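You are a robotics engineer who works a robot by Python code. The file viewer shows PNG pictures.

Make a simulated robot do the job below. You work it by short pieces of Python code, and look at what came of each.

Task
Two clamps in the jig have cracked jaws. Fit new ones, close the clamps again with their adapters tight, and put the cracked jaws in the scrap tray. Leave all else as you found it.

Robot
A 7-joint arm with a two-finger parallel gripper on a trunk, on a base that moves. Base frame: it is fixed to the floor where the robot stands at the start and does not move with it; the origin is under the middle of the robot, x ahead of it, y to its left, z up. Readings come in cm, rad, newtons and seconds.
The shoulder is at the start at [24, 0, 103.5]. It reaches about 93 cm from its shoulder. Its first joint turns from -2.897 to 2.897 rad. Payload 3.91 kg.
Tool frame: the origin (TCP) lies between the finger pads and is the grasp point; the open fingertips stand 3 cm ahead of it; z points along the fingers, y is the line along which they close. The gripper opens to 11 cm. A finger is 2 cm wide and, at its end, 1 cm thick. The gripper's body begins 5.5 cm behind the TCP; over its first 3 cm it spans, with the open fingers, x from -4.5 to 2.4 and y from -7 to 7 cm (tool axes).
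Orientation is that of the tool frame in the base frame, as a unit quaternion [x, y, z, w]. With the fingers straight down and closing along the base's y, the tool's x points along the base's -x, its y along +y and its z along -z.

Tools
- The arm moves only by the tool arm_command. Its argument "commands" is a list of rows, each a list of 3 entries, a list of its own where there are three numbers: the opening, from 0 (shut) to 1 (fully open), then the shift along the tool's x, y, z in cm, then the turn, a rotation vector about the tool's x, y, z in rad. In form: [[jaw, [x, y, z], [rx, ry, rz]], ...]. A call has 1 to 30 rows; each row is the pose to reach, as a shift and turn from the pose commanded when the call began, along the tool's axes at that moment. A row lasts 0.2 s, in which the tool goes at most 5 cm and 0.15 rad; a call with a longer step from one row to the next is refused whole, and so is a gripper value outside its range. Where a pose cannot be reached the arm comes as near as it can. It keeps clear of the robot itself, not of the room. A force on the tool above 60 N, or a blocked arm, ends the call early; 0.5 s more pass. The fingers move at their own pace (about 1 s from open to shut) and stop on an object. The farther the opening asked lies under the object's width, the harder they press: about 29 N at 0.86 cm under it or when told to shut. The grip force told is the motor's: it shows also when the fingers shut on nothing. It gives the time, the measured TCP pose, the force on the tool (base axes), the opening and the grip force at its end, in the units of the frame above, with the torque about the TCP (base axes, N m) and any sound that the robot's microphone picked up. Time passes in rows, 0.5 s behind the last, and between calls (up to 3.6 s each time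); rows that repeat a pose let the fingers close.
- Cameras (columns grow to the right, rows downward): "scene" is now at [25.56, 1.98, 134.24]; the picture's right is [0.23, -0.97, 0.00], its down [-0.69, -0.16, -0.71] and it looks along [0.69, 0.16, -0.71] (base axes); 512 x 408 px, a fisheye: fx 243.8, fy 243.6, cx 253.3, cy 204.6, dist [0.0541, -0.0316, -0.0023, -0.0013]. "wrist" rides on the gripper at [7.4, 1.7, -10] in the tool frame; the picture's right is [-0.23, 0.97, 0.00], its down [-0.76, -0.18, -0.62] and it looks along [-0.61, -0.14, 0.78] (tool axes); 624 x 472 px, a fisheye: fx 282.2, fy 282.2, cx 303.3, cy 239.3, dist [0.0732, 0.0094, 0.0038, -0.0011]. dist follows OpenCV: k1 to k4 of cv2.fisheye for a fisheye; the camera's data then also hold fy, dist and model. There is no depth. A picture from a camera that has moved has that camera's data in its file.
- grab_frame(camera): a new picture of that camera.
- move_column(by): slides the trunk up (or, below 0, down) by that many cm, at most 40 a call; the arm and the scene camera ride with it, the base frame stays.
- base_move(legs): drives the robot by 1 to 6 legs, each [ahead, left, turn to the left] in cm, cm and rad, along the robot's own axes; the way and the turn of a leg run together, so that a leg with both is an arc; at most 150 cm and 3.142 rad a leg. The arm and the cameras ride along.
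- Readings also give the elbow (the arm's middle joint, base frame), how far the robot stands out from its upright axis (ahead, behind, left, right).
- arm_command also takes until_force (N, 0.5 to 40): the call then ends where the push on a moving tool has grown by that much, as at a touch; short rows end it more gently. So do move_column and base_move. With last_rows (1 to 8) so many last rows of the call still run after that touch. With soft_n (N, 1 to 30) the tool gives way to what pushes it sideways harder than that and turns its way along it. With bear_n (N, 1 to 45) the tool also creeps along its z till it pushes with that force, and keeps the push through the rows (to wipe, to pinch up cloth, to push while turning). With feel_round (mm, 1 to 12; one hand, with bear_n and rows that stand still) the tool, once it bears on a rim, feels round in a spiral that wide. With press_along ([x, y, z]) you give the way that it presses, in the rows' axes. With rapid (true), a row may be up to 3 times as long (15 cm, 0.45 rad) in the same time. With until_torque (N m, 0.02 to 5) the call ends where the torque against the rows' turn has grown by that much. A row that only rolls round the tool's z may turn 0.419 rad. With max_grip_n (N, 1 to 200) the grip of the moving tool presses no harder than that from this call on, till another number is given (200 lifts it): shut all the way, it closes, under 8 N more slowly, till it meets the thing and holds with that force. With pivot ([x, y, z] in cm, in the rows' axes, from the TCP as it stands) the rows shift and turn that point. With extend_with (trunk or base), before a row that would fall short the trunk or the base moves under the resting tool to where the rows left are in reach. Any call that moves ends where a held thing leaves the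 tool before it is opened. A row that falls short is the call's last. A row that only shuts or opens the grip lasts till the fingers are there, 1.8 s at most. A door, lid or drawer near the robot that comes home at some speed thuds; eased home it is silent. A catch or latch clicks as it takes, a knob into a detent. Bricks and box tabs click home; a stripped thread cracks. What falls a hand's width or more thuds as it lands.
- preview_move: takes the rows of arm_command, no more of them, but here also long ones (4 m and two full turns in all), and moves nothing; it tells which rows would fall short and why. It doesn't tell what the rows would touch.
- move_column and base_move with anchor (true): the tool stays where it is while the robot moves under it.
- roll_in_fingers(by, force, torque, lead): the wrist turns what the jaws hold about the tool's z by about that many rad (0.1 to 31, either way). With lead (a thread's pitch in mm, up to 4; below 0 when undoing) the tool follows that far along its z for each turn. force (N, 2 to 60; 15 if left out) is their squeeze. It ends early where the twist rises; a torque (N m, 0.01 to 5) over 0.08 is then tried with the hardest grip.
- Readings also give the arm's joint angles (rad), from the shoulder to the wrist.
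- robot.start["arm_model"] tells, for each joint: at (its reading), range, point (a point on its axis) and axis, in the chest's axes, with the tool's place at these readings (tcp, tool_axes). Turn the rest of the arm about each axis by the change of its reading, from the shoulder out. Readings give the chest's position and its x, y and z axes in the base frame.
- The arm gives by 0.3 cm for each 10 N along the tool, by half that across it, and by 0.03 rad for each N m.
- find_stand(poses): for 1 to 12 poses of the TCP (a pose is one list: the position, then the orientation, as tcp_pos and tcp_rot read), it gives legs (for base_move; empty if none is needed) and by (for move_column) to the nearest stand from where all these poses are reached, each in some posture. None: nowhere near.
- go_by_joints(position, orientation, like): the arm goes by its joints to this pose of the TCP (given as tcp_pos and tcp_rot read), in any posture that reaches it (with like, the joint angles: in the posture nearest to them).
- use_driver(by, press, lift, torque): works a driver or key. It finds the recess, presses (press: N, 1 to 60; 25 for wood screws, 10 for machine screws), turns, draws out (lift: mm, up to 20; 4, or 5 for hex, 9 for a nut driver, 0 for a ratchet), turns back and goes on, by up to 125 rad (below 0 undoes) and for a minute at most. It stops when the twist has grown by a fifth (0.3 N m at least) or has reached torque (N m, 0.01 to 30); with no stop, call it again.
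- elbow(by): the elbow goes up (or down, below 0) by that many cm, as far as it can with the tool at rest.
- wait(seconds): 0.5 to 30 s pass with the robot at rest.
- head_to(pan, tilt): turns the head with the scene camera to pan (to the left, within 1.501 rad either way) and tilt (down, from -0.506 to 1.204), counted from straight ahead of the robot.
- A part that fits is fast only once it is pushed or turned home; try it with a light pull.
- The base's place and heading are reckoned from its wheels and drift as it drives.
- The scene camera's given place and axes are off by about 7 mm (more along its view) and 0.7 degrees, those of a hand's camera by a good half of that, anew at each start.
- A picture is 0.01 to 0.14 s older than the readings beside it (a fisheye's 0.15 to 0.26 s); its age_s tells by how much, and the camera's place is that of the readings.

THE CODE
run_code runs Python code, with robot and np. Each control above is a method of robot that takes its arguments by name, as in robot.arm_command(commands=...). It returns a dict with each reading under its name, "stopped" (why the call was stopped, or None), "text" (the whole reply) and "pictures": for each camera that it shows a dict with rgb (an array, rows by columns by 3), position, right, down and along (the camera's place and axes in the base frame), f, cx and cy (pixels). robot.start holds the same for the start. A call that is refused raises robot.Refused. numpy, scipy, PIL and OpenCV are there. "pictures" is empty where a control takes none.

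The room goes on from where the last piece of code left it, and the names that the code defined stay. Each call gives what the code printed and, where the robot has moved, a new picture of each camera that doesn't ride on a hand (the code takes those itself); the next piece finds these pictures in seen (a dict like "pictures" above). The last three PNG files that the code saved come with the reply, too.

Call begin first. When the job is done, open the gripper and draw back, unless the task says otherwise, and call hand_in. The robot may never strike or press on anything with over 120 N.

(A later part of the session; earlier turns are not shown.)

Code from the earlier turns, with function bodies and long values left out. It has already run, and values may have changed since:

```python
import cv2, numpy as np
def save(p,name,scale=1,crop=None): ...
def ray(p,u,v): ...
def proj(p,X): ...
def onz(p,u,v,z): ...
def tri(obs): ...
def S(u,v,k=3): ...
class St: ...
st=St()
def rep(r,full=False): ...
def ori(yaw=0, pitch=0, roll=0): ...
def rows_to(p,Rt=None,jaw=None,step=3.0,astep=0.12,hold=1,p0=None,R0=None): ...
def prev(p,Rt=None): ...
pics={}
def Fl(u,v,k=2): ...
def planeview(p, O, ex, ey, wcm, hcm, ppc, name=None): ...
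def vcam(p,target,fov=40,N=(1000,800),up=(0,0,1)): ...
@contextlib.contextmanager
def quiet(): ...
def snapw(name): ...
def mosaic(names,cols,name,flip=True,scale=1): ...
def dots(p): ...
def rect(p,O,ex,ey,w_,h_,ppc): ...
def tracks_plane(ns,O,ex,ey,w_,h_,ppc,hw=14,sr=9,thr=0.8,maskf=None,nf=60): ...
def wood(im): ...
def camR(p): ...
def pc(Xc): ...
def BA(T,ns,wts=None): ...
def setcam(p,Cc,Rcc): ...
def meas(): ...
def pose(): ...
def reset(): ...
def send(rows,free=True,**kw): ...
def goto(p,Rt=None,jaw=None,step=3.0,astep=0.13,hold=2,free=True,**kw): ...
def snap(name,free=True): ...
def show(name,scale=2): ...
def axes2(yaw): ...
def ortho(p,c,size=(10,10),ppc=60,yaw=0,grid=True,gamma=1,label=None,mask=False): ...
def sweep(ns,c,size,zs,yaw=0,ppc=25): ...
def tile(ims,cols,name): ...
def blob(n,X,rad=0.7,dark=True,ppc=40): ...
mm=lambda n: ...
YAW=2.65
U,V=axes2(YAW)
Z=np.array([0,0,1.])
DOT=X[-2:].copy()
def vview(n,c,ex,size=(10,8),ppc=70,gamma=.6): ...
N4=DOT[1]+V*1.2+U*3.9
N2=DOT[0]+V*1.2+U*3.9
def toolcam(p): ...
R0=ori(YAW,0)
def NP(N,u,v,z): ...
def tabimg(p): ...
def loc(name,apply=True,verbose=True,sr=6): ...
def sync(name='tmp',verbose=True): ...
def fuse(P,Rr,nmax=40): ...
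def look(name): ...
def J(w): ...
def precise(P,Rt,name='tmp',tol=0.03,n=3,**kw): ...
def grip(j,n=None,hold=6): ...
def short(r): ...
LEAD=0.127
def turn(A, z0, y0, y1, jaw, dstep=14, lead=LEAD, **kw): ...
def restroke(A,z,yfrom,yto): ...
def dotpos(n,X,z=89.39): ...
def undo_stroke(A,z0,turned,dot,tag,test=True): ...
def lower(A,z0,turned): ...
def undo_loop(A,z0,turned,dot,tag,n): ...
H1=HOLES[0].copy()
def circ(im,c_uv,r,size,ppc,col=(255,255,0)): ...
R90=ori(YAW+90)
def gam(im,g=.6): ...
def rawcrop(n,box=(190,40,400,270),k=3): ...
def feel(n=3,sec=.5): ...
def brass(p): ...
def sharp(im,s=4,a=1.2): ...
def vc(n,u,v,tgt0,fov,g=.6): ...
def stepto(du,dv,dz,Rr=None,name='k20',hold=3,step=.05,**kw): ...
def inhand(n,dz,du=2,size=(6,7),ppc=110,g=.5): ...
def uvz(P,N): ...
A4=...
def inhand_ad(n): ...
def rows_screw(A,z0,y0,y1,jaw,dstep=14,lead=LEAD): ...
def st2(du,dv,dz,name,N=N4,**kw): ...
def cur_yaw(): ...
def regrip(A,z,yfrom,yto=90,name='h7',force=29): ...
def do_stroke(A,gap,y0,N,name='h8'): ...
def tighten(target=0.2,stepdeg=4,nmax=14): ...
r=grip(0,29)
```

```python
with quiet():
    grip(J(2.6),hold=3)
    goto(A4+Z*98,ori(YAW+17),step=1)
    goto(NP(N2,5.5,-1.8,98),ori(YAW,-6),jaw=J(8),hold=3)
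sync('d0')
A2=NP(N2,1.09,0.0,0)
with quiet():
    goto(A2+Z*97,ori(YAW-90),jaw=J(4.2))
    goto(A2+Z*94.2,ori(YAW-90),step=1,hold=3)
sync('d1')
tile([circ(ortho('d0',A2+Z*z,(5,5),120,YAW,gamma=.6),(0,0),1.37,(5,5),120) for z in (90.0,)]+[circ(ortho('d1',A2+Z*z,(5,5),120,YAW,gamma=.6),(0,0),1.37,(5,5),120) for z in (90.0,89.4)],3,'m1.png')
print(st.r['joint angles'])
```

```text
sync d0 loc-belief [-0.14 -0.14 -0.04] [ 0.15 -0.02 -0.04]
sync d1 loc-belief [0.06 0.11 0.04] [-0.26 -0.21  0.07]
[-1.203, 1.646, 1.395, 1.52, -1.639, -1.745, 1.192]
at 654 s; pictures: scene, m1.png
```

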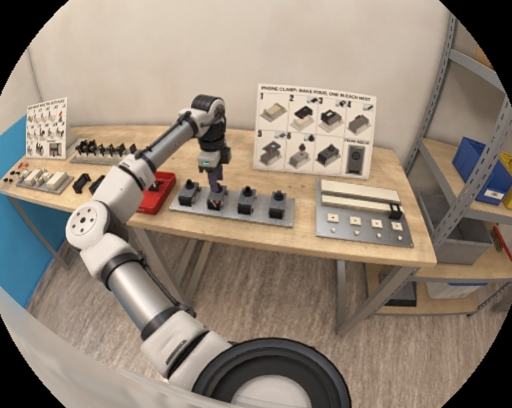

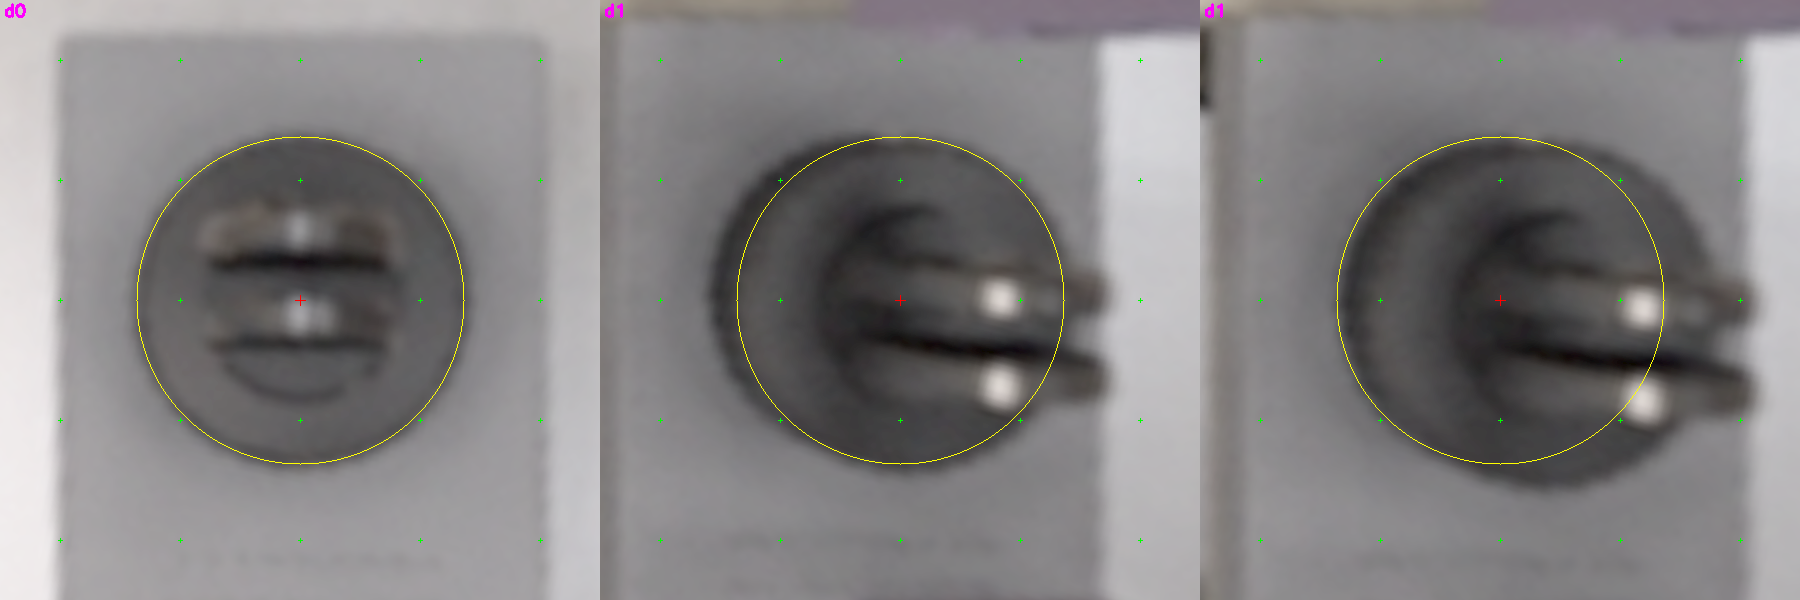

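```python
A2=NP(N2,1.09,-0.02,0)
with quiet(): r=goto(A2+Z*92.53,ori(YAW-90),step=.4,hold=3)
look('d2');print(uvz(pics['d2']['tcp'][0],N2))
short(grip(0,29))
with quiet(): r=goto(A2+Z*92.53,ori(YAW-85),astep=.03,free=False)
short(r)
turn(A2,92.53,-85,90,0);turned=180
def regrip_undo(A,z,name='d3'):
    regrip(A,z,90,-90,name)
for i in range(5):
    regrip_undo(A2,92.53+LEAD*turned/360)
    r=turn(A2,92.53+LEAD*turned/360,-90,90,0);turned+=180
    with quiet(): look('d4')
    print('turned',turned,uvz(pics['d4']['tcp'][0],N2),dotpos('d4',DOT[0]))
    if r['stopped'] or np.linalg.norm(r['mean force'])>7: break
save(ortho('d4',N2+Z*89.39,(9,11),70,YAW,gamma=.7),'m1.png')
```

```text
loc d2 111 dP [-0.02  0.   -0.06] dR [-0.06 -0.01 -0.09] sd [0.007 0.008 0.006] P [74.88 23.74 92.5 ] rot [  0.31   0.15 -87.29]
[ 1.2  -0.11 92.5 ]
t 657.6 p [74.87 23.69 92.5 ] rot(deg vs down) [  0.3   0.3 -87.2] F [-1.5, 0.0, 1.0] T [0.02, 0.04, 0.01] w 2.65 gf 29.2 stop None
    ['mean force: [-0.83, -0.07, 0.32]', "joints allow a turn about the tool's z of: [1.745, -4.189]"]
    meas-cmd [ 0.09 -0.14 -0.03] [0.3 0.  0.2]
t 657.6 p [74.87, 23.69, 92.5] F [-0.83, -0.07, 0.32] T [0.02, 0.04, 0.01] w 2.65 gf 29.2 stop None []
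t 658.7 p [74.89, 23.72, 92.51] F [-2.35, -0.54, 0.34] T [-0.03, 0.06, -0.13] w 2.65 gf 29.0 stop None []
t 660.6 p [74.94, 23.75, 92.58] F [-0.38, 0.35, -0.26] T [0.02, 0.02, -0.01] w 2.65 gf 29.3 stop None []
t 662.6 p [74.84, 23.8, 92.63] F [-3.36, 0.38, 0.52] T [0.02, 0.23, -0.04] w 2.65 gf 29.1 stop None []
t 669.4 p [74.82, 23.73, 92.49] F [-1.12, -0.17, -0.07] T [0.01, 0.05, 0.02] w 2.67 gf 28.7 stop None []
t 671.3 p [74.79, 23.8, 92.39] F [-3.44, -0.09, -0.21] T [-0.03, 0.15, 0.0] w 2.67 gf 28.8 stop None []
t 673.3 p [74.83, 23.79, 92.71] F [-3.79, 0.45, -0.13] T [-0.01, 0.17, 0.01] w 2.67 gf 29.1 stop None []
turned 360 [ 1.08 -0.03 92.63] [69.811 22.408 89.39 ]
t 680.5 p [74.81, 23.83, 92.55] F [0.04, -0.11, -0.02] T [0.0, 0.0, 0.02] w 2.66 gf 28.9 stop None []
t 682.4 p [74.8, 23.85, 92.55] F [-0.36, 1.38, 0.02] T [0.06, -0.03, 0.02] w 2.66 gf 29.0 stop None []
t 684.3 p [74.82, 23.76, 92.71] F [-1.12, 0.02, -0.42] T [-0.05, 0.03, -0.01] w 2.66 gf 28.9 stop None []
turned 540 [ 1.08 -0.06 92.69] [69.828 22.422 89.39 ]
t 691.1 p [74.71, 23.8, 92.68] F [-0.21, 0.05, 0.1] T [0.0, 0.05, 0.0] w 2.67 gf 29.4 stop None []
t 693.0 p [74.71, 23.84, 92.71] F [0.52, 0.33, 0.49] T [0.0, -0.02, 0.02] w 2.67 gf 29.5 stop None []
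t 694.9 p [74.78, 23.79, 92.76] F [-0.13, 1.56, 0.59] T [0.08, 0.06, 0.03] w 2.67 gf 29.0 stop None []
turned 720 [ 1.07  0.01 92.78] [69.858 22.323 89.39 ]
t 702.0 p [74.78, 23.89, 92.77] F [0.04, -0.08, 0.2] T [-0.02, -0.02, 0.01] w 2.65 gf 28.5 stop None []
t 703.9 p [74.69, 23.73, 92.81] F [-1.1, 0.16, 2.23] T [0.07, -0.01, 0.0] w 2.65 gf 28.8 stop None []
t 706.0 p [74.73, 23.73, 92.85] F [-0.17, -0.88, 0.16] T [-0.02, 0.01, -0.04] w 2.65 gf 29.4 stop None []
turned 900 [ 1.05 -0.05 92.94] [69.845 22.39  89.39 ]
t 713.0 p [74.79, 23.9, 92.79] F [-0.05, -0.06, 0.03] T [-0.02, 0.01, 0.01] w 2.67 gf 28.8 stop None []
t 714.9 p [74.83, 23.91, 92.82] F [-1.25, -0.41, 2.18] T [-0.04, 0.05, -0.03] w 2.67 gf 28.5 stop None []
t 716.8 p [74.65, 23.79, 92.98] F [0.75, 0.18, 3.13] T [0.0, -0.02, -0.03] w 2.67 gf 28.6 stop None []
turned 1080 [ 1.05  0.02 92.97] [69.85  22.393 89.39 ]
at 717 s; pictures: scene, m1.png
```

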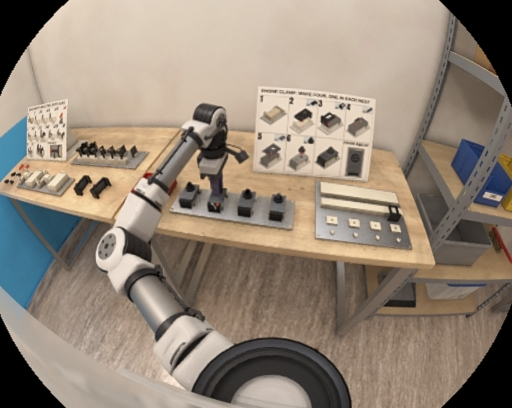

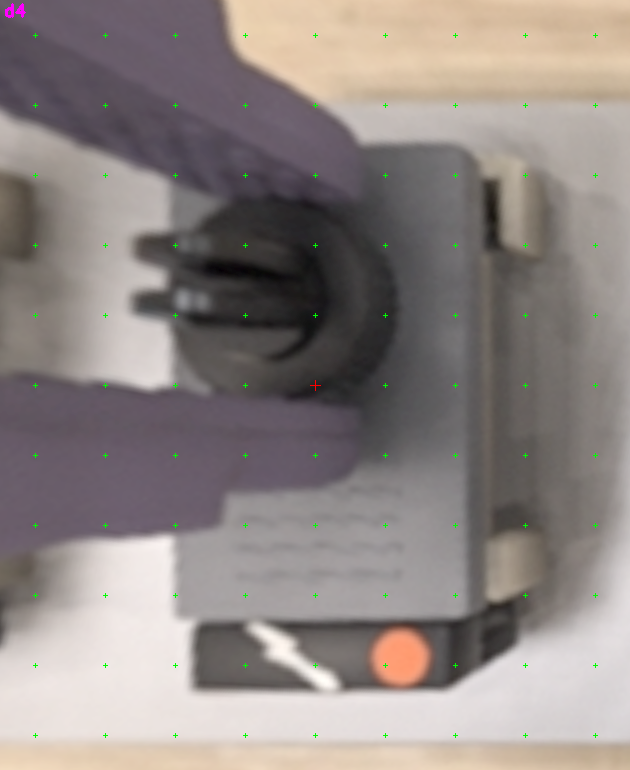

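```python
regrip_undo(A2,92.53+LEAD*turned/360)
r=turn(A2,92.53+LEAD*turned/360,-90,90,0);turned+=180
with quiet(): look('d5')
with quiet(): r=goto(A2+Z*(92.53+LEAD*3.5+.35),R90,step=.08,free=False,hold=3);look('d6')
short(r)
for n in ['d5','d6']: print(uvz(pics[n]['tcp'][0],N2),dotpos(n,DOT[0]))
tile([ortho(n,N2+Z*89.39,(9,11),70,YAW,gamma=.7) for n in ['d5','d6']],2,'m1.png')
```

```text
t 723.4 p [74.79, 23.88, 92.86] F [-0.22, 0.14, -0.06] T [0.0, 0.03, 0.01] w 2.65 gf 28.6 stop None []
t 725.3 p [74.83, 23.87, 92.91] F [-0.1, -0.32, 0.12] T [-0.01, 0.0, 0.0] w 2.65 gf 29.0 stop None []
t 727.2 p [74.82, 23.91, 92.88] F [-0.36, 0.83, 2.32] T [0.02, 0.03, -0.03] w 2.65 gf 28.8 stop None []
t 728.9 p [74.77, 23.79, 93.34] F [0.1, -0.23, -0.07] T [0.0, -0.03, 0.0] w 2.65 gf 29.1 stop None []
[ 1.04 -0.03 92.92] [69.864 22.398 89.39 ]
[ 1.02 -0.04 93.34] [69.873 22.381 89.39 ]
at 729 s; pictures: scene, m1.png
```

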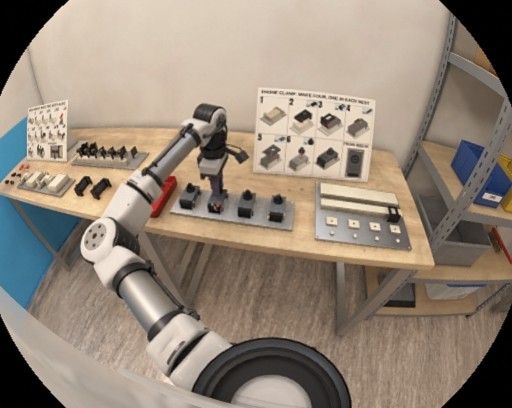

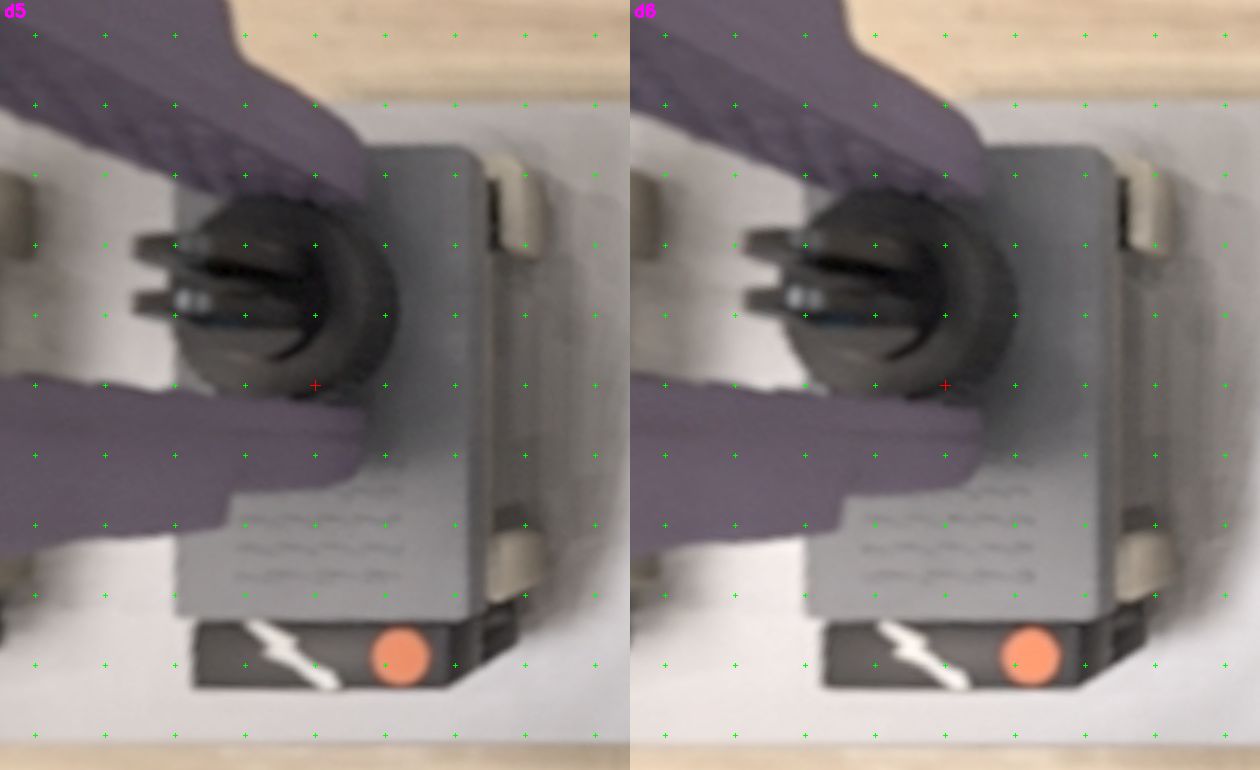

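```python
with quiet():
    goto(A2+Z*94.3,R90,step=.25,free=False)
    goto(A2+Z*98,R90,step=1.5)
    goto(H1+Z*98,R90,step=4)
    goto(H1+Z*94,R90,step=1.5,hold=3)
sync('d7')
with quiet(): goto(H1+Z*91.5,R90,step=.8,hold=3)
sync('d8')
tile(inhand_ad('a8')+inhand_ad('d7'),4,'m1.png')
```

```text
sync d7 loc-belief [-0.15 -0.08 -0.07] [-0.12  0.15 -0.35]
sync d8 loc-belief [0.02 0.07 0.03] [ 0.08 -0.34  0.18]
at 737 s; pictures: scene, m1.png
```

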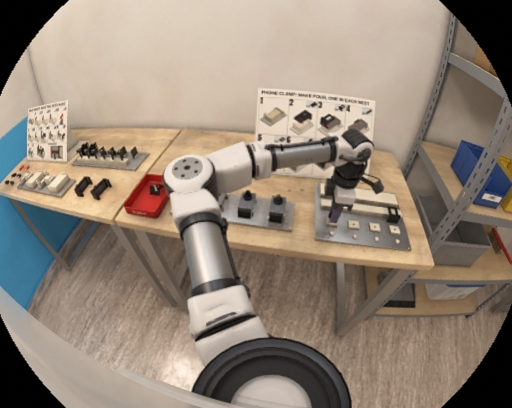

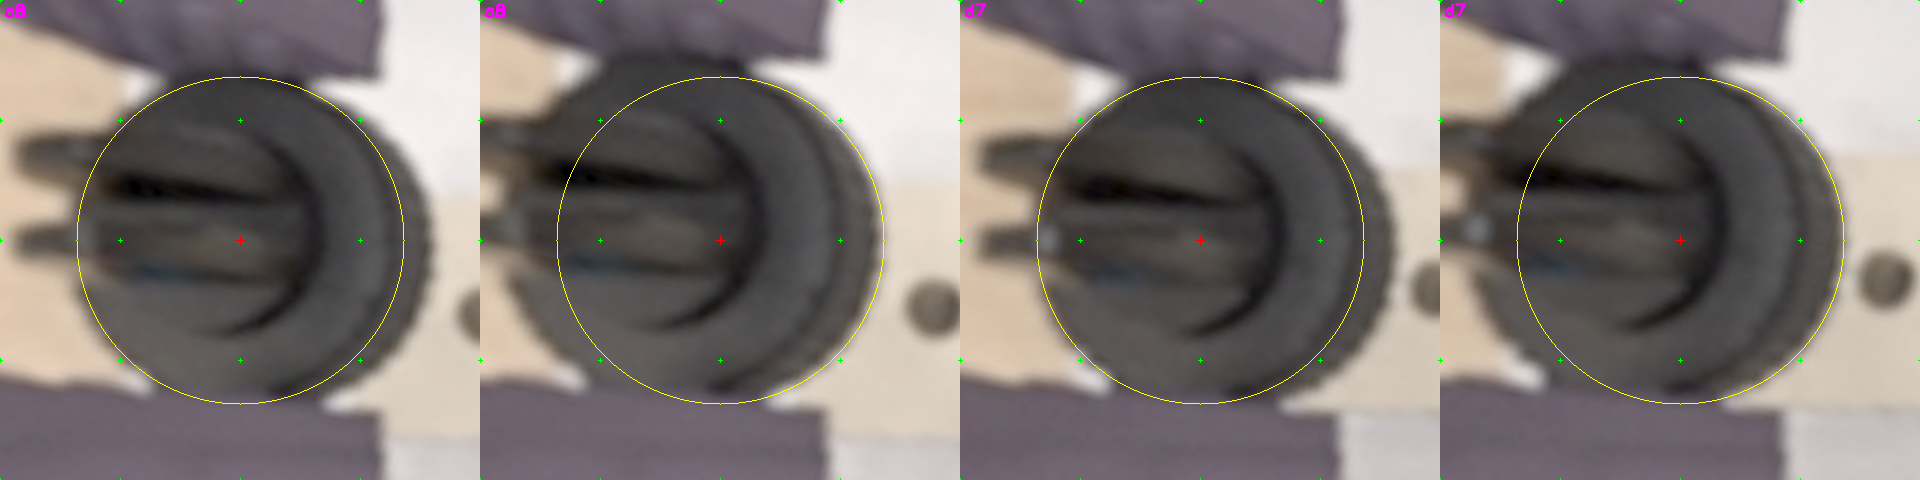

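```python
with quiet(): goto(H1+Z*90.7,R90,step=.2,hold=3)
look('d9');print(pics['d9']['tcp'][0]-H1)
r=goto(H1+Z*89.55,R90,step=.05,hold=2,until_force=3,free=False)
look('d10');save(vcam(pics['d10'],H1+Z*87,45,(900,700))['rgb'],'m1.png')
```

```text
loc d9 20 dP [-0.05  0.04  0.06] dR [-0.05  0.04  0.1 ] sd [0.018 0.016 0.021] P [ 73.92 -10.54  90.67] rot [ 0.06  0.07 92.77]
[-0.115 -0.021 90.675]
t 743.3 p [ 73.93 -10.53  89.72] rot(deg vs down) [ 0.1 -0.  92.7] F [0.2, 0.2, 0.9] T [0.02, 0.0, -0.01] w 2.65 gf 29.3 stop stopped in row 22: the force on the tool changed by as much as was asked; the commanded pose now lies on the row's line, as far along as the tool got
    ["joints allow a turn about the tool's z of: [5.585, -0.349]", "stopped in row 22: the force on the tool changed by as much as was asked; the commanded pose now lies on the row's line, as far along as the tool got"]
    meas-cmd [-0.1  -0.01  0.17] [0.1 0.1 0. ]
    (reset)
loc d10 13 dP [ 0.02 -0.01  0.03] dR [-0.    0.04 -0.04] sd [0.023 0.017 0.028] P [ 73.98 -10.49  89.79] rot [ 0.1   0.05 92.69]
at 743 s; pictures: scene, m1.png
```

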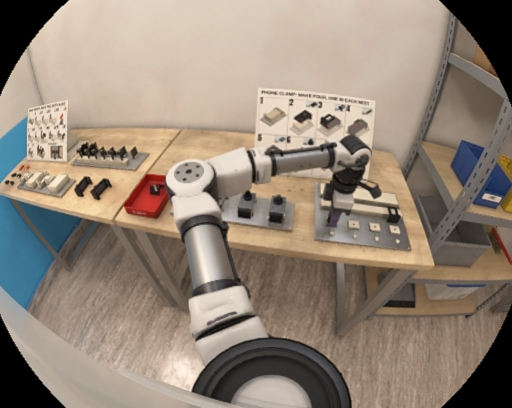

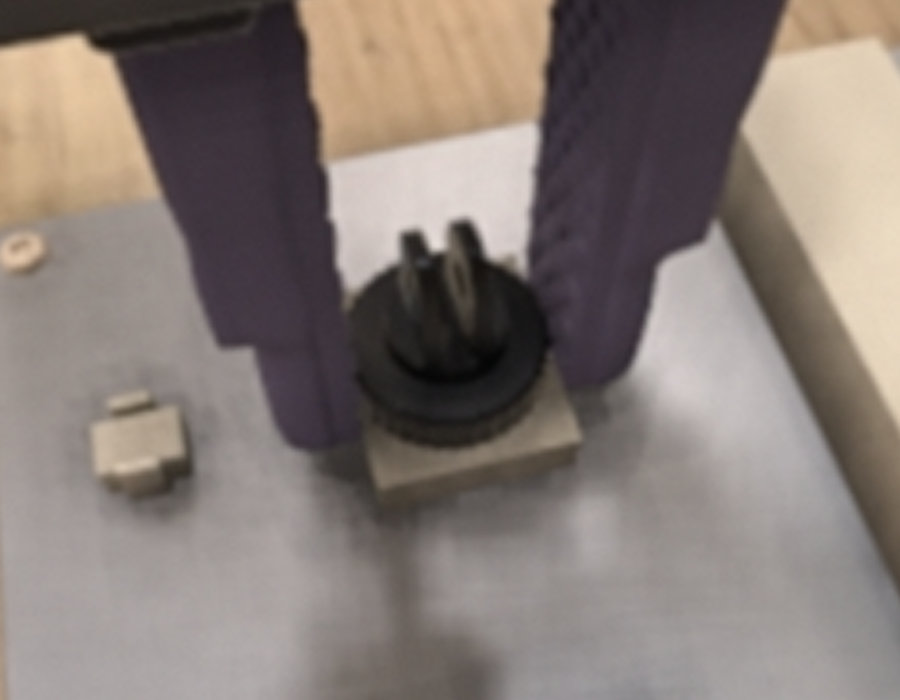

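```python
with quiet():
    grip(J(4.0),hold=4)
    goto(H1+Z*98.5,R90,step=1.2)
    goto(NP(N2,0,-14,99),ori(YAW+45),jaw=J(5.6))
    goto(NP(N2,0,0,98.5),R0)
    goto(NP(N2,0,0,94),R0,step=1.5,hold=3)
sync('e0')
with quiet(): goto(NP(N2,0,-0.02,91.72),R0,step=.5,hold=3)
sync('e1');print(uvz(pose()[0],N2))
with quiet(): grip(0,29)
P0_,R0_=pose()
def stepc(du,dv,dz,name='e2'):
    r=stepto(du,dv,dz,name=name,hold=4);print('      brass',brass(pics[name])[0],[c for c,a in dots(pics[name]) if a>150]);return r
for du in (0,-.1,-.2,-.27,-.34,-.41):
    r=stepc(du,0,0)
    if abs(r['mean force'][0])>5: break
save(rawcrop('e2'),'m1.png')
```

```text
sync e0 loc-belief [0.06 0.01 0.1 ] [ 0.03  0.21 -0.13]
sync e1 loc-belief [ 0.05  0.11 -0.07] [ 0.14 -0.25 -0.16]
[ 0.06  0.09 91.65]
(0, 0, 0) d [ 0.01 -0.05  0.01] rot [-0.1  0.   0.2] F [-0.06, -0.07, -0.22] T [0.03, 0.0, -0.01] None None w 4.14
      brass [303.22 222.25] [array([251.08, 140.82])]
(-0.1, 0, 0) d [-0.05 -0.07  0.01] rot [-0.1 -0.1  0.2] F [1.59, 0.35, 0.41] T [0.02, -0.06, -0.04] None None w 4.14
      brass [303.27 222.37] [array([251.25, 140.93])]
(-0.2, 0, 0) d [-0.09 -0.04  0.02] rot [-0.1 -0.4  0.2] F [4.99, -0.62, 0.11] T [-0.01, -0.26, 0.01] None None w 4.14
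      brass [303.26 222.32] [array([251.08, 141.17])]
(-0.27, 0, 0) d [-0.11 -0.04  0.03] rot [-0.1 -0.5  0.2] F [5.68, -0.62, 0.2] T [-0.03, -0.21, -0.01] None None w 4.14
      brass [303.25 222.38] [array([251.03, 141.  ])]
at 761 s; pictures: scene, m1.png
```

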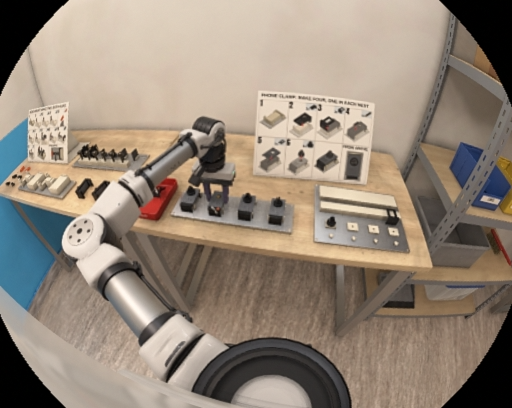

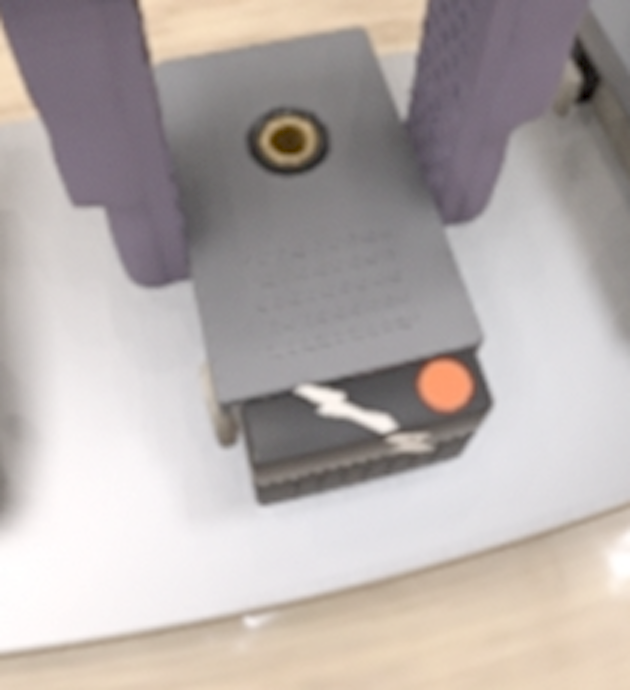

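```python
for dz in (.1,.2,.3,.38,.46,.54):
    r=stepc(-.27,0,dz,'e3')
    if abs(r['mean force'][0])<2: break
tile([rawcrop(n) for n in ['e2','e3']],2,'m1.png')
```

```text
(-0.27, 0, 0.1) d [-0.1  -0.06  0.04] rot [ 0.  -0.5  0.3] F [5.75, 1.11, 0.38] T [0.05, -0.27, 0.0] None None w 4.14
      brass [303.13 222.42] [array([251.6 , 140.91])]
(-0.27, 0, 0.2) d [-0.11 -0.04  0.07] rot [-0.1 -0.6  0.2] F [6.39, -0.54, -1.55] T [-0.02, -0.28, 0.0] None None w 4.14
      brass [303.26 222.48] [array([251.11, 140.6 ])]
(-0.27, 0, 0.3) d [-0.26 -0.03  0.28] rot [-0.  -0.2  0.3] F [2.61, -0.53, 0.1] T [0.0, -0.06, 0.06] pop None w 4.14
      brass [302.95 222.35] [array([252.09, 139.64])]
(-0.27, 0, 0.38) d [-0.29 -0.04  0.36] rot [-0.  -0.1  0.3] F [2.5, -0.11, -0.04] T [0.01, -0.07, 0.01] None None w 4.14
      brass [303.18 222.07] [array([252.61, 139.07])]
(-0.27, 0, 0.46) d [-0.33 -0.06  0.46] rot [-0.  -0.1  0.3] F [2.72, 0.38, 0.05] T [0.06, -0.03, -0.01] None None w 4.14
      brass [303.36 221.73] [array([253.17, 138.5 ])]
(-0.27, 0, 0.54) d [-0.32 -0.05  0.56] rot [-0.1  0.   0.3] F [-0.12, -0.11, -0.14] T [0.01, 0.04, 0.05] None None w 4.14
      brass [303.25 220.87] [array([253.44, 137.15])]
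at 769 s; pictures: scene, m1.png
```

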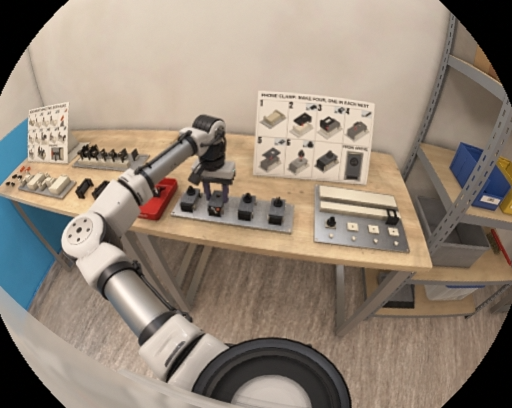

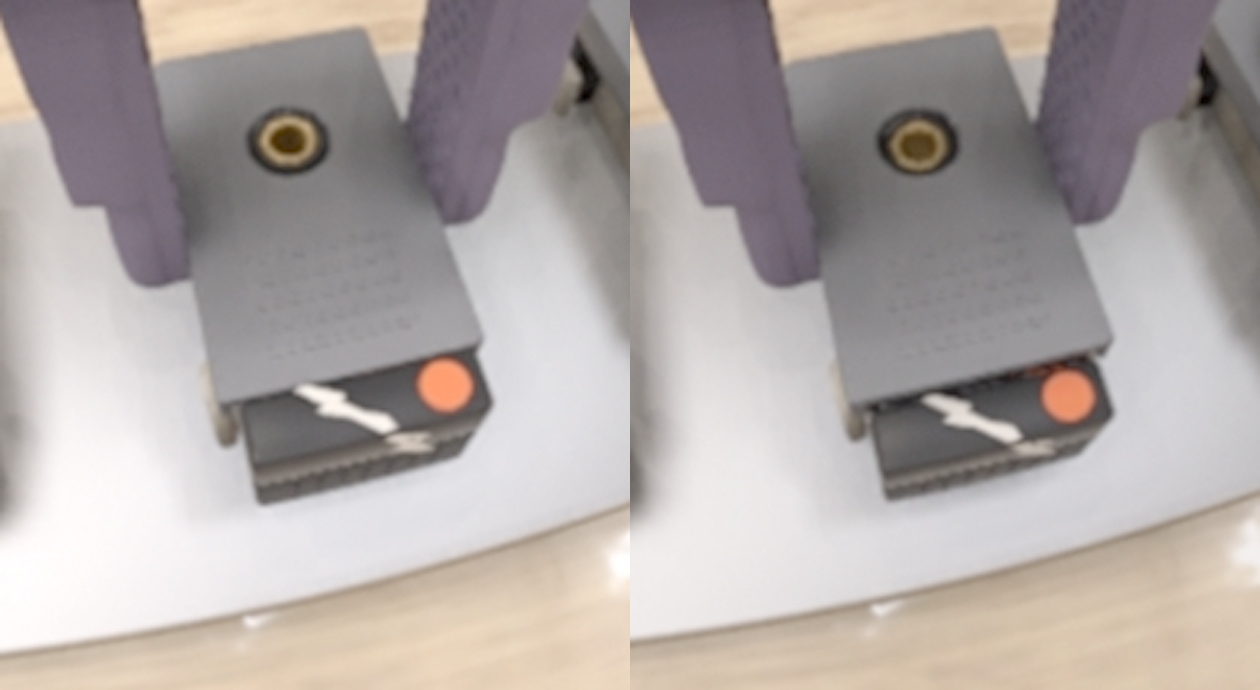

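```python
r=stepc(-.2,0,.9,'e4')
r=stepc(-.15,0,1.4,'e5')
tile([rawcrop(n) for n in ['e4','e5']],2,'m1.png')
```

```text
(-0.2, 0, 0.9) d [-0.22 -0.04  0.95] rot [-0.   0.   0.3] F [-0.03, -0.08, 0.07] T [-0.03, 0.03, -0.01] None None w 4.14
      brass [303.74 217.53] [array([255.01, 137.09])]
(-0.15, 0, 1.4) d [-0.23 -0.04  1.4 ] rot [-0.   0.   0.3] F [-0.1, -0.18, 0.09] T [0.04, 0.04, 0.02] None None w 4.14
      brass [303.42 215.6 ] [array([256.57, 134.54])]
at 775 s; pictures: scene, m1.png
```

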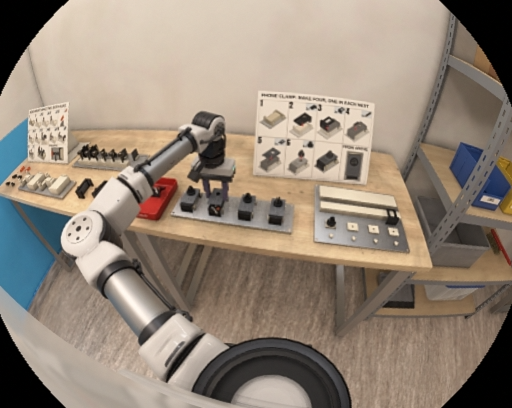

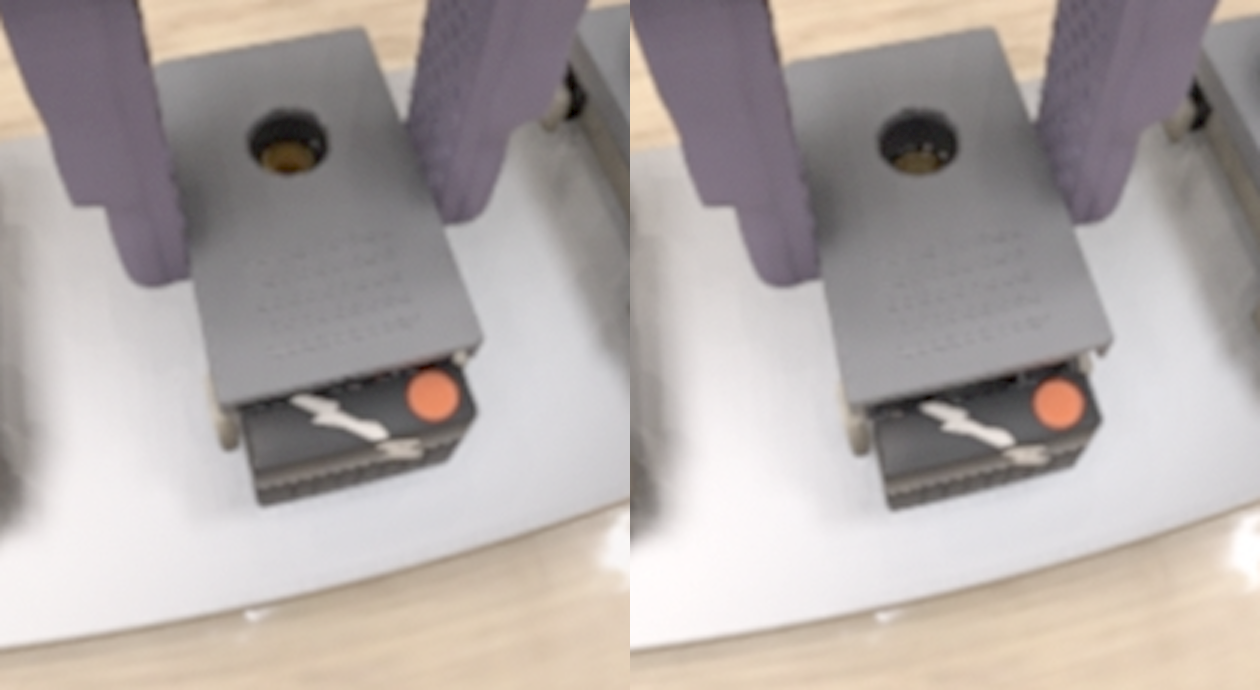

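```python
PC=NP(N2,10.3,-6,0)
with quiet():
    goto(P0_+Z*5.5,R0_,step=.8)
    goto(NP(N2,10.3,0,97),R0)
    goto(PC+Z*92,R0,step=2,hold=3)
sync('e6')
with quiet(): goto(PC+Z*88.8,R0,step=.8,hold=3)
r=goto(PC+Z*87.95,R0,step=.06,until_force=2.5,free=False)
look('e7');PCpose=pics['e7']['tcp']
with quiet():
    grip(J(5.6),hold=4)
    goto(PC+Z*97,R0,step=1.5)
    goto(NP(N2,4,-1.5,97),ori(YAW,-8),jaw=J(8))
    r=goto(NP(N2,4,-1.5,96.2),ori(YAW,-8),hold=3)
rep(r);sync('e8')
with quiet(): goto(NP(N2,-1,0,96),R0,jaw=J(5));goto(NP(N2,-1,0,94.2),R0,hold=3)
sync('e9')
tile([ortho(n,N2+Z*89.1-U*.5,(6,9),90,YAW,gamma=.5) for n in ['e8','e9']],2,'m1.png')
```

```text
sync e6 loc-belief [-0.05  0.1   0.16] [-0.1  -0.02  0.07]
t 784.6 p [84.31 18.3  88.12] rot(deg vs down) [-0.1 -0.1  2.7] F [0.1, -0.5, 0.7] T [0.01, -0.01, 0.02] w 4.14 gf 29.1 stop stopped in row 14: the force on the tool changed by as much as was asked; the commanded pose now lies on the row's line, as far along as the tool got
    ["joints allow a turn about the tool's z of: [3.316, -2.618]", "stopped in row 14: the force on the tool changed by as much as was asked; the commanded pose now lies on the row's line, as far along as the tool got"]
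    meas-cmd [0.06 0.02 0.17] [-0.1 -0.1  0.1]
    (reset)
loc e7 135 dP [-0.05 -0.03 -0.03] dR [ 0.05  0.01 -0.04] sd [0.003 0.005 0.003] P [84.27 18.17 88.16] rot [-0.06 -0.03  2.73]
t 789.7 p [77.85 22.47 96.17] rot(deg vs down) [0.  8.  2.6] F [0.3, -0.1, 0.7] T [-0.03, 0.02, 0.05] w 7.96 gf 0.1 stop None
    ['mean force: [-0.4, 0.08, -0.34]', "joints allow a turn about the tool's z of: [3.316, -2.793]"]
sync e8 loc-belief [0.02 0.04 0.08] [0.18 0.04 0.07]
sync e9 loc-belief [ 0.   -0.02  0.06] [-0.07  0.08  0.05]
at 792 s; pictures: scene, m1.png
```

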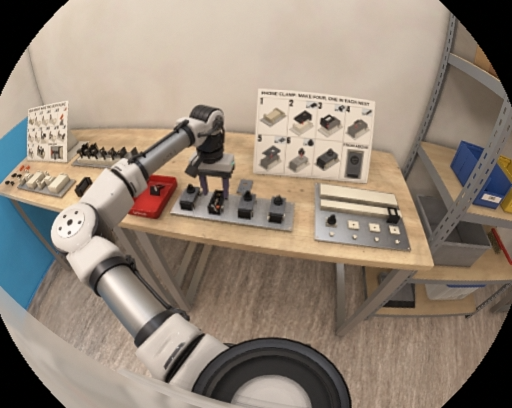

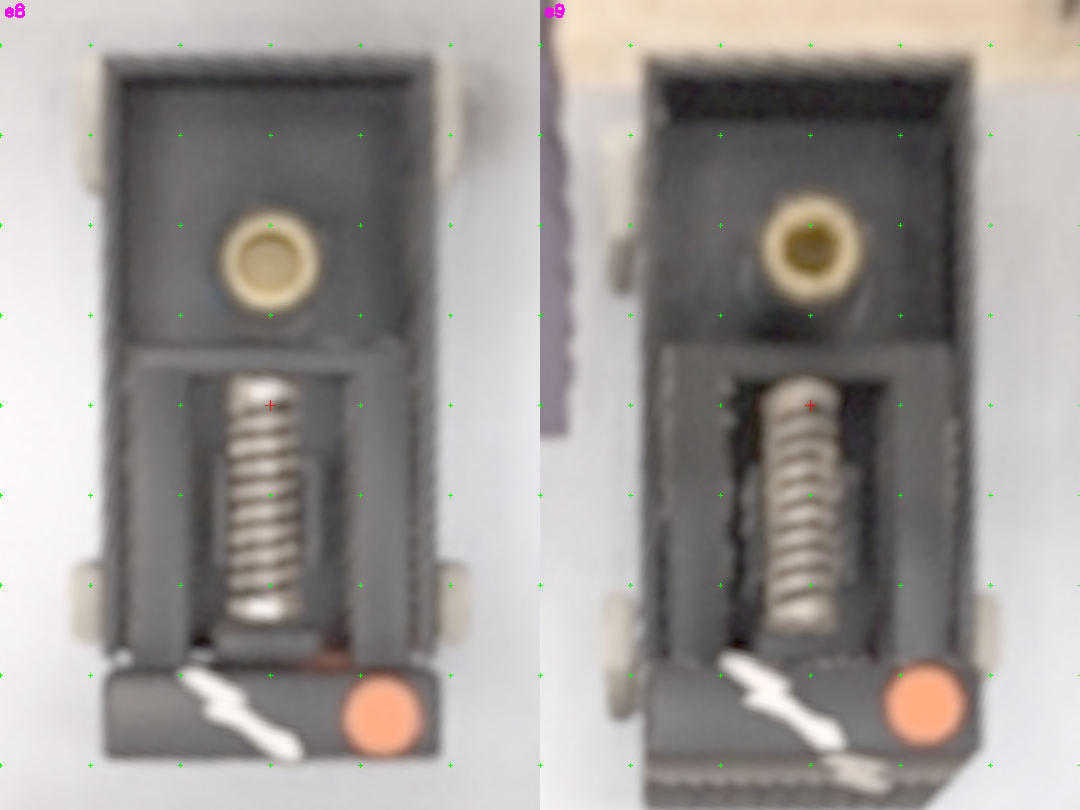

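```python
with quiet():
    goto(NP(N2,-4.57,-0.01,94),R0,hold=3);sync('g0')
    goto(NP(N2,-4.57,-0.01,91),R0,step=.6,hold=3)
sync('g0')
with quiet(): goto(NP(N2,-4.57,-0.01,90.5),R0,step=.15,hold=3)
r=grip(0,15)
sync('G2');print(uvz(pose()[0],N2))
P0_,R0_=pose()
stepto(.07,0,0,name='G3')
stepto(.07,0,.3,name='G4')
stepto(.06,0,.65,name='G5')
tile([ortho(n,N2+Z*89.0-U*1.5,(6,7),100,YAW,gamma=.5) for n in ['G3','G4','G5']],3,'m1.png')
```

```text
sync g0 loc-belief [-0.19  0.02  0.02] [-0.07  0.08  0.09]
t 798.2 p [69.05 23.51 90.41] rot(deg vs down) [0.  0.2 2.2] F [0.0, -0.1, 0.6] T [0.02, 0.03, -0.01] w 3.75 gf 13.5 stop None
    ['mean force: [-0.02, 0.05, 0.04]', "joints allow a turn about the tool's z of: [3.316, -2.618]"]
    meas-cmd [-0.07 -0.07 -0.09] [-0.   0.2 -0.5]
sync G2 loc-belief [-0.01 -0.03  0.02] [-0.05  0.11 -0.44]
[-4.58 -0.05 90.52]
(0.07, 0, 0) d [ 0.09  0.03 -0.  ] rot [-0. -0. -0.] F [-0.79, 0.12, -0.09] T [0.0, 0.02, -0.04] None None w 3.75
(0.07, 0, 0.3) d [0.12 0.05 0.35] rot [-0.   0.  -0.1] F [-2.25, -0.17, -0.08] T [-0.01, 0.03, -0.02] None None w 3.75
(0.06, 0, 0.65) d [0.02 0.03 0.65] rot [-0. -0. -0.] F [0.59, -0.23, -0.37] T [-0.01, -0.01, 0.0] None None w 3.75
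at 804 s; pictures: scene, m1.png
```

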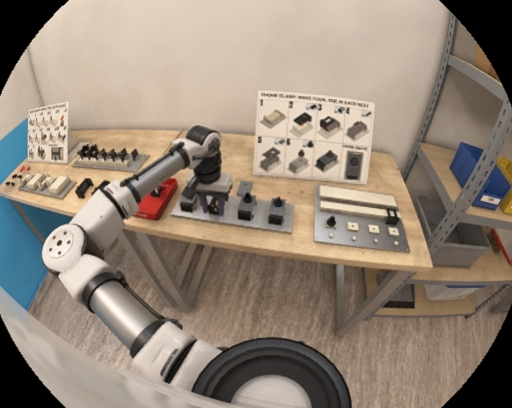

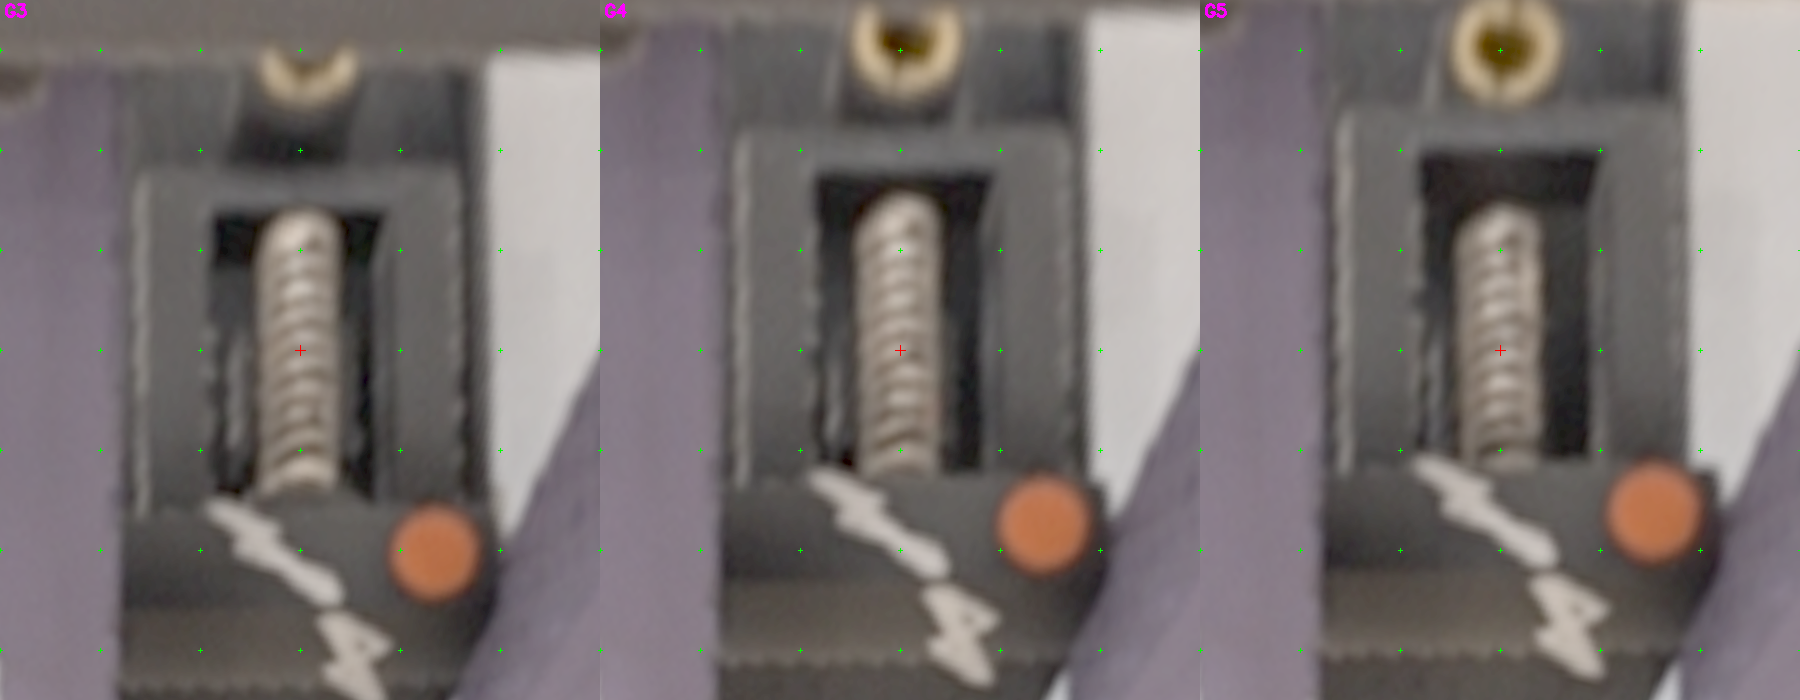

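```python
stepto(.04,0,1.1,name='G6',step=.08)
with quiet():
    goto(P0_+Z*1.5-U*.35,R0_,step=.2,free=False)
    goto(P0_+Z*4-U*.5,R0_,step=.8,free=False)
look('G7')
with quiet():
    goto(P0_+Z*8-U*.5,R0_,step=1.5)
    r=goto([67,46.3,98],R0,hold=3)
rep(r)
snap('tr2')
prev([66.6,46.3,89],ori(YAW,-7))
tile([ortho(n,N2+Z*89.0-U*1.5,(6,7),100,YAW,gamma=.5) for n in ['G6','G7']],2,'m1.png')
save(ortho('tr1',[72,46.5,85.5],(18,24),30,0),'m2.png')
```

```text
(0.04, 0, 1.1) d [0.02 0.03 1.08] rot [-0. -0. -0.] F [-0.09, 0.18, -0.47] T [-0.02, -0.02, -0.01] None None w 3.75
loc G7 78 dP [-0.03  0.01  0.03] dR [0.02 0.   0.1 ] sd [0.008 0.007 0.006] P [68.76 23.59 94.55] rot [-0.07  0.06  2.2 ]
t 811.2 p [66.96 46.17 97.92] rot(deg vs down) [ 0.2 -0.2  2.6] F [-0.8, 0.1, 0.0] T [0.01, 0.02, 0.04] w 3.75 gf 13.6 stop None
    ['mean force: [-0.16, 0.27, 0.06]', "joints allow a turn about the tool's z of: [2.793, -3.142]"]
every row is in reach
at 811 s; pictures: scene, m1.png, m2.png
```

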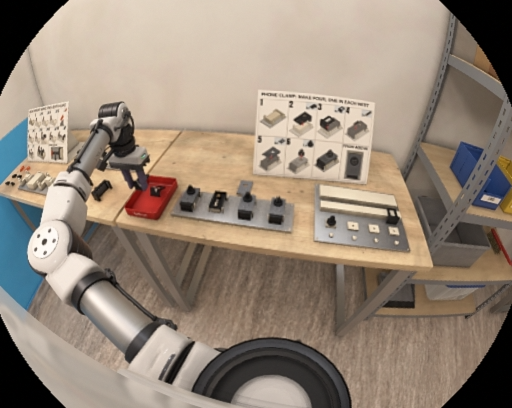

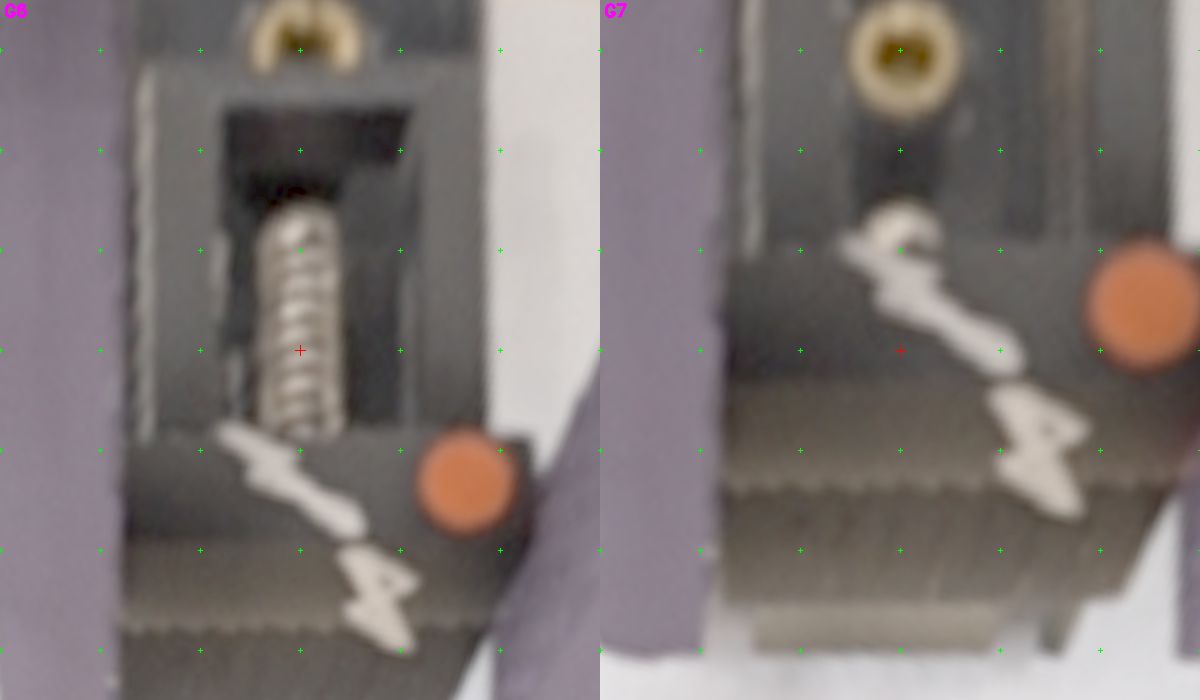

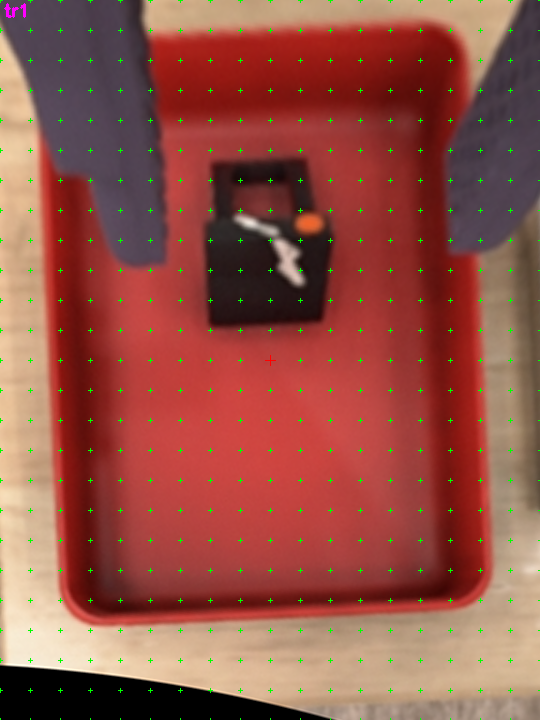

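```python
Rs=ori(YAW,-7)
with quiet(): r=goto([66.9,46.3,90.6],Rs,step=1.2)
rep(r)
r=goto([66.9,46.3,89.0],Rs,step=.1,until_force=3,free=False)
grip(J(5.2),hold=5)
with quiet(): r=goto([67.5,46.3,93],Rs,step=1); r=goto([70,46.3,99],R0,step=2,hold=3)
snap('tr3');show('tr3')
```

```text
t 813.1 p [66.89 46.17 90.68] rot(deg vs down) [-0.2  6.8  2.8] F [0.0, 0.5, 0.0] T [-0.01, 0.01, -0.01] w 3.75 gf 14.0 stop None
    ['mean force: [-0.1, -0.04, -0.4]', "joints allow a turn about the tool's z of: [2.793, -3.142]"]
t 815.8 p [66.87 46.44 89.75] rot(deg vs down) [-0.2  6.8  2.8] F [-0.4, 0.1, 0.4] T [0.0, -0.02, 0.03] w 3.75 gf 14.2 stop stopped in row 11: the force on the tool changed by as much as was asked; the commanded pose now lies on the row's line, as far along as the tool got
    ["joints allow a turn about the tool's z of: [2.793, -3.142]", "stopped in row 11: the force on the tool changed by as much as was asked; the commanded pose now lies on the row's line, as far along as the tool got"]
    meas-cmd [-0.03  0.14  0.75] [-0.1 -0.2  0.1]
    (reset)
t 817.1 p [66.88 46.43 89.76] rot(deg vs down) [-0.2  6.8  2.8] F [0.0, 0.0, -0.9] T [0.0, -0.02, -0.01] w 5.27 gf 0.1 stop None
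    ['mean force: [-0.19, 0.0, 0.18]', "joints allow a turn about the tool's z of: [2.793, -3.142]"]
    meas-cmd [ 0.01 -0.01  0.01] [ 0.  0. -0.]
at 820 s; pictures: scene, tr3.png
```

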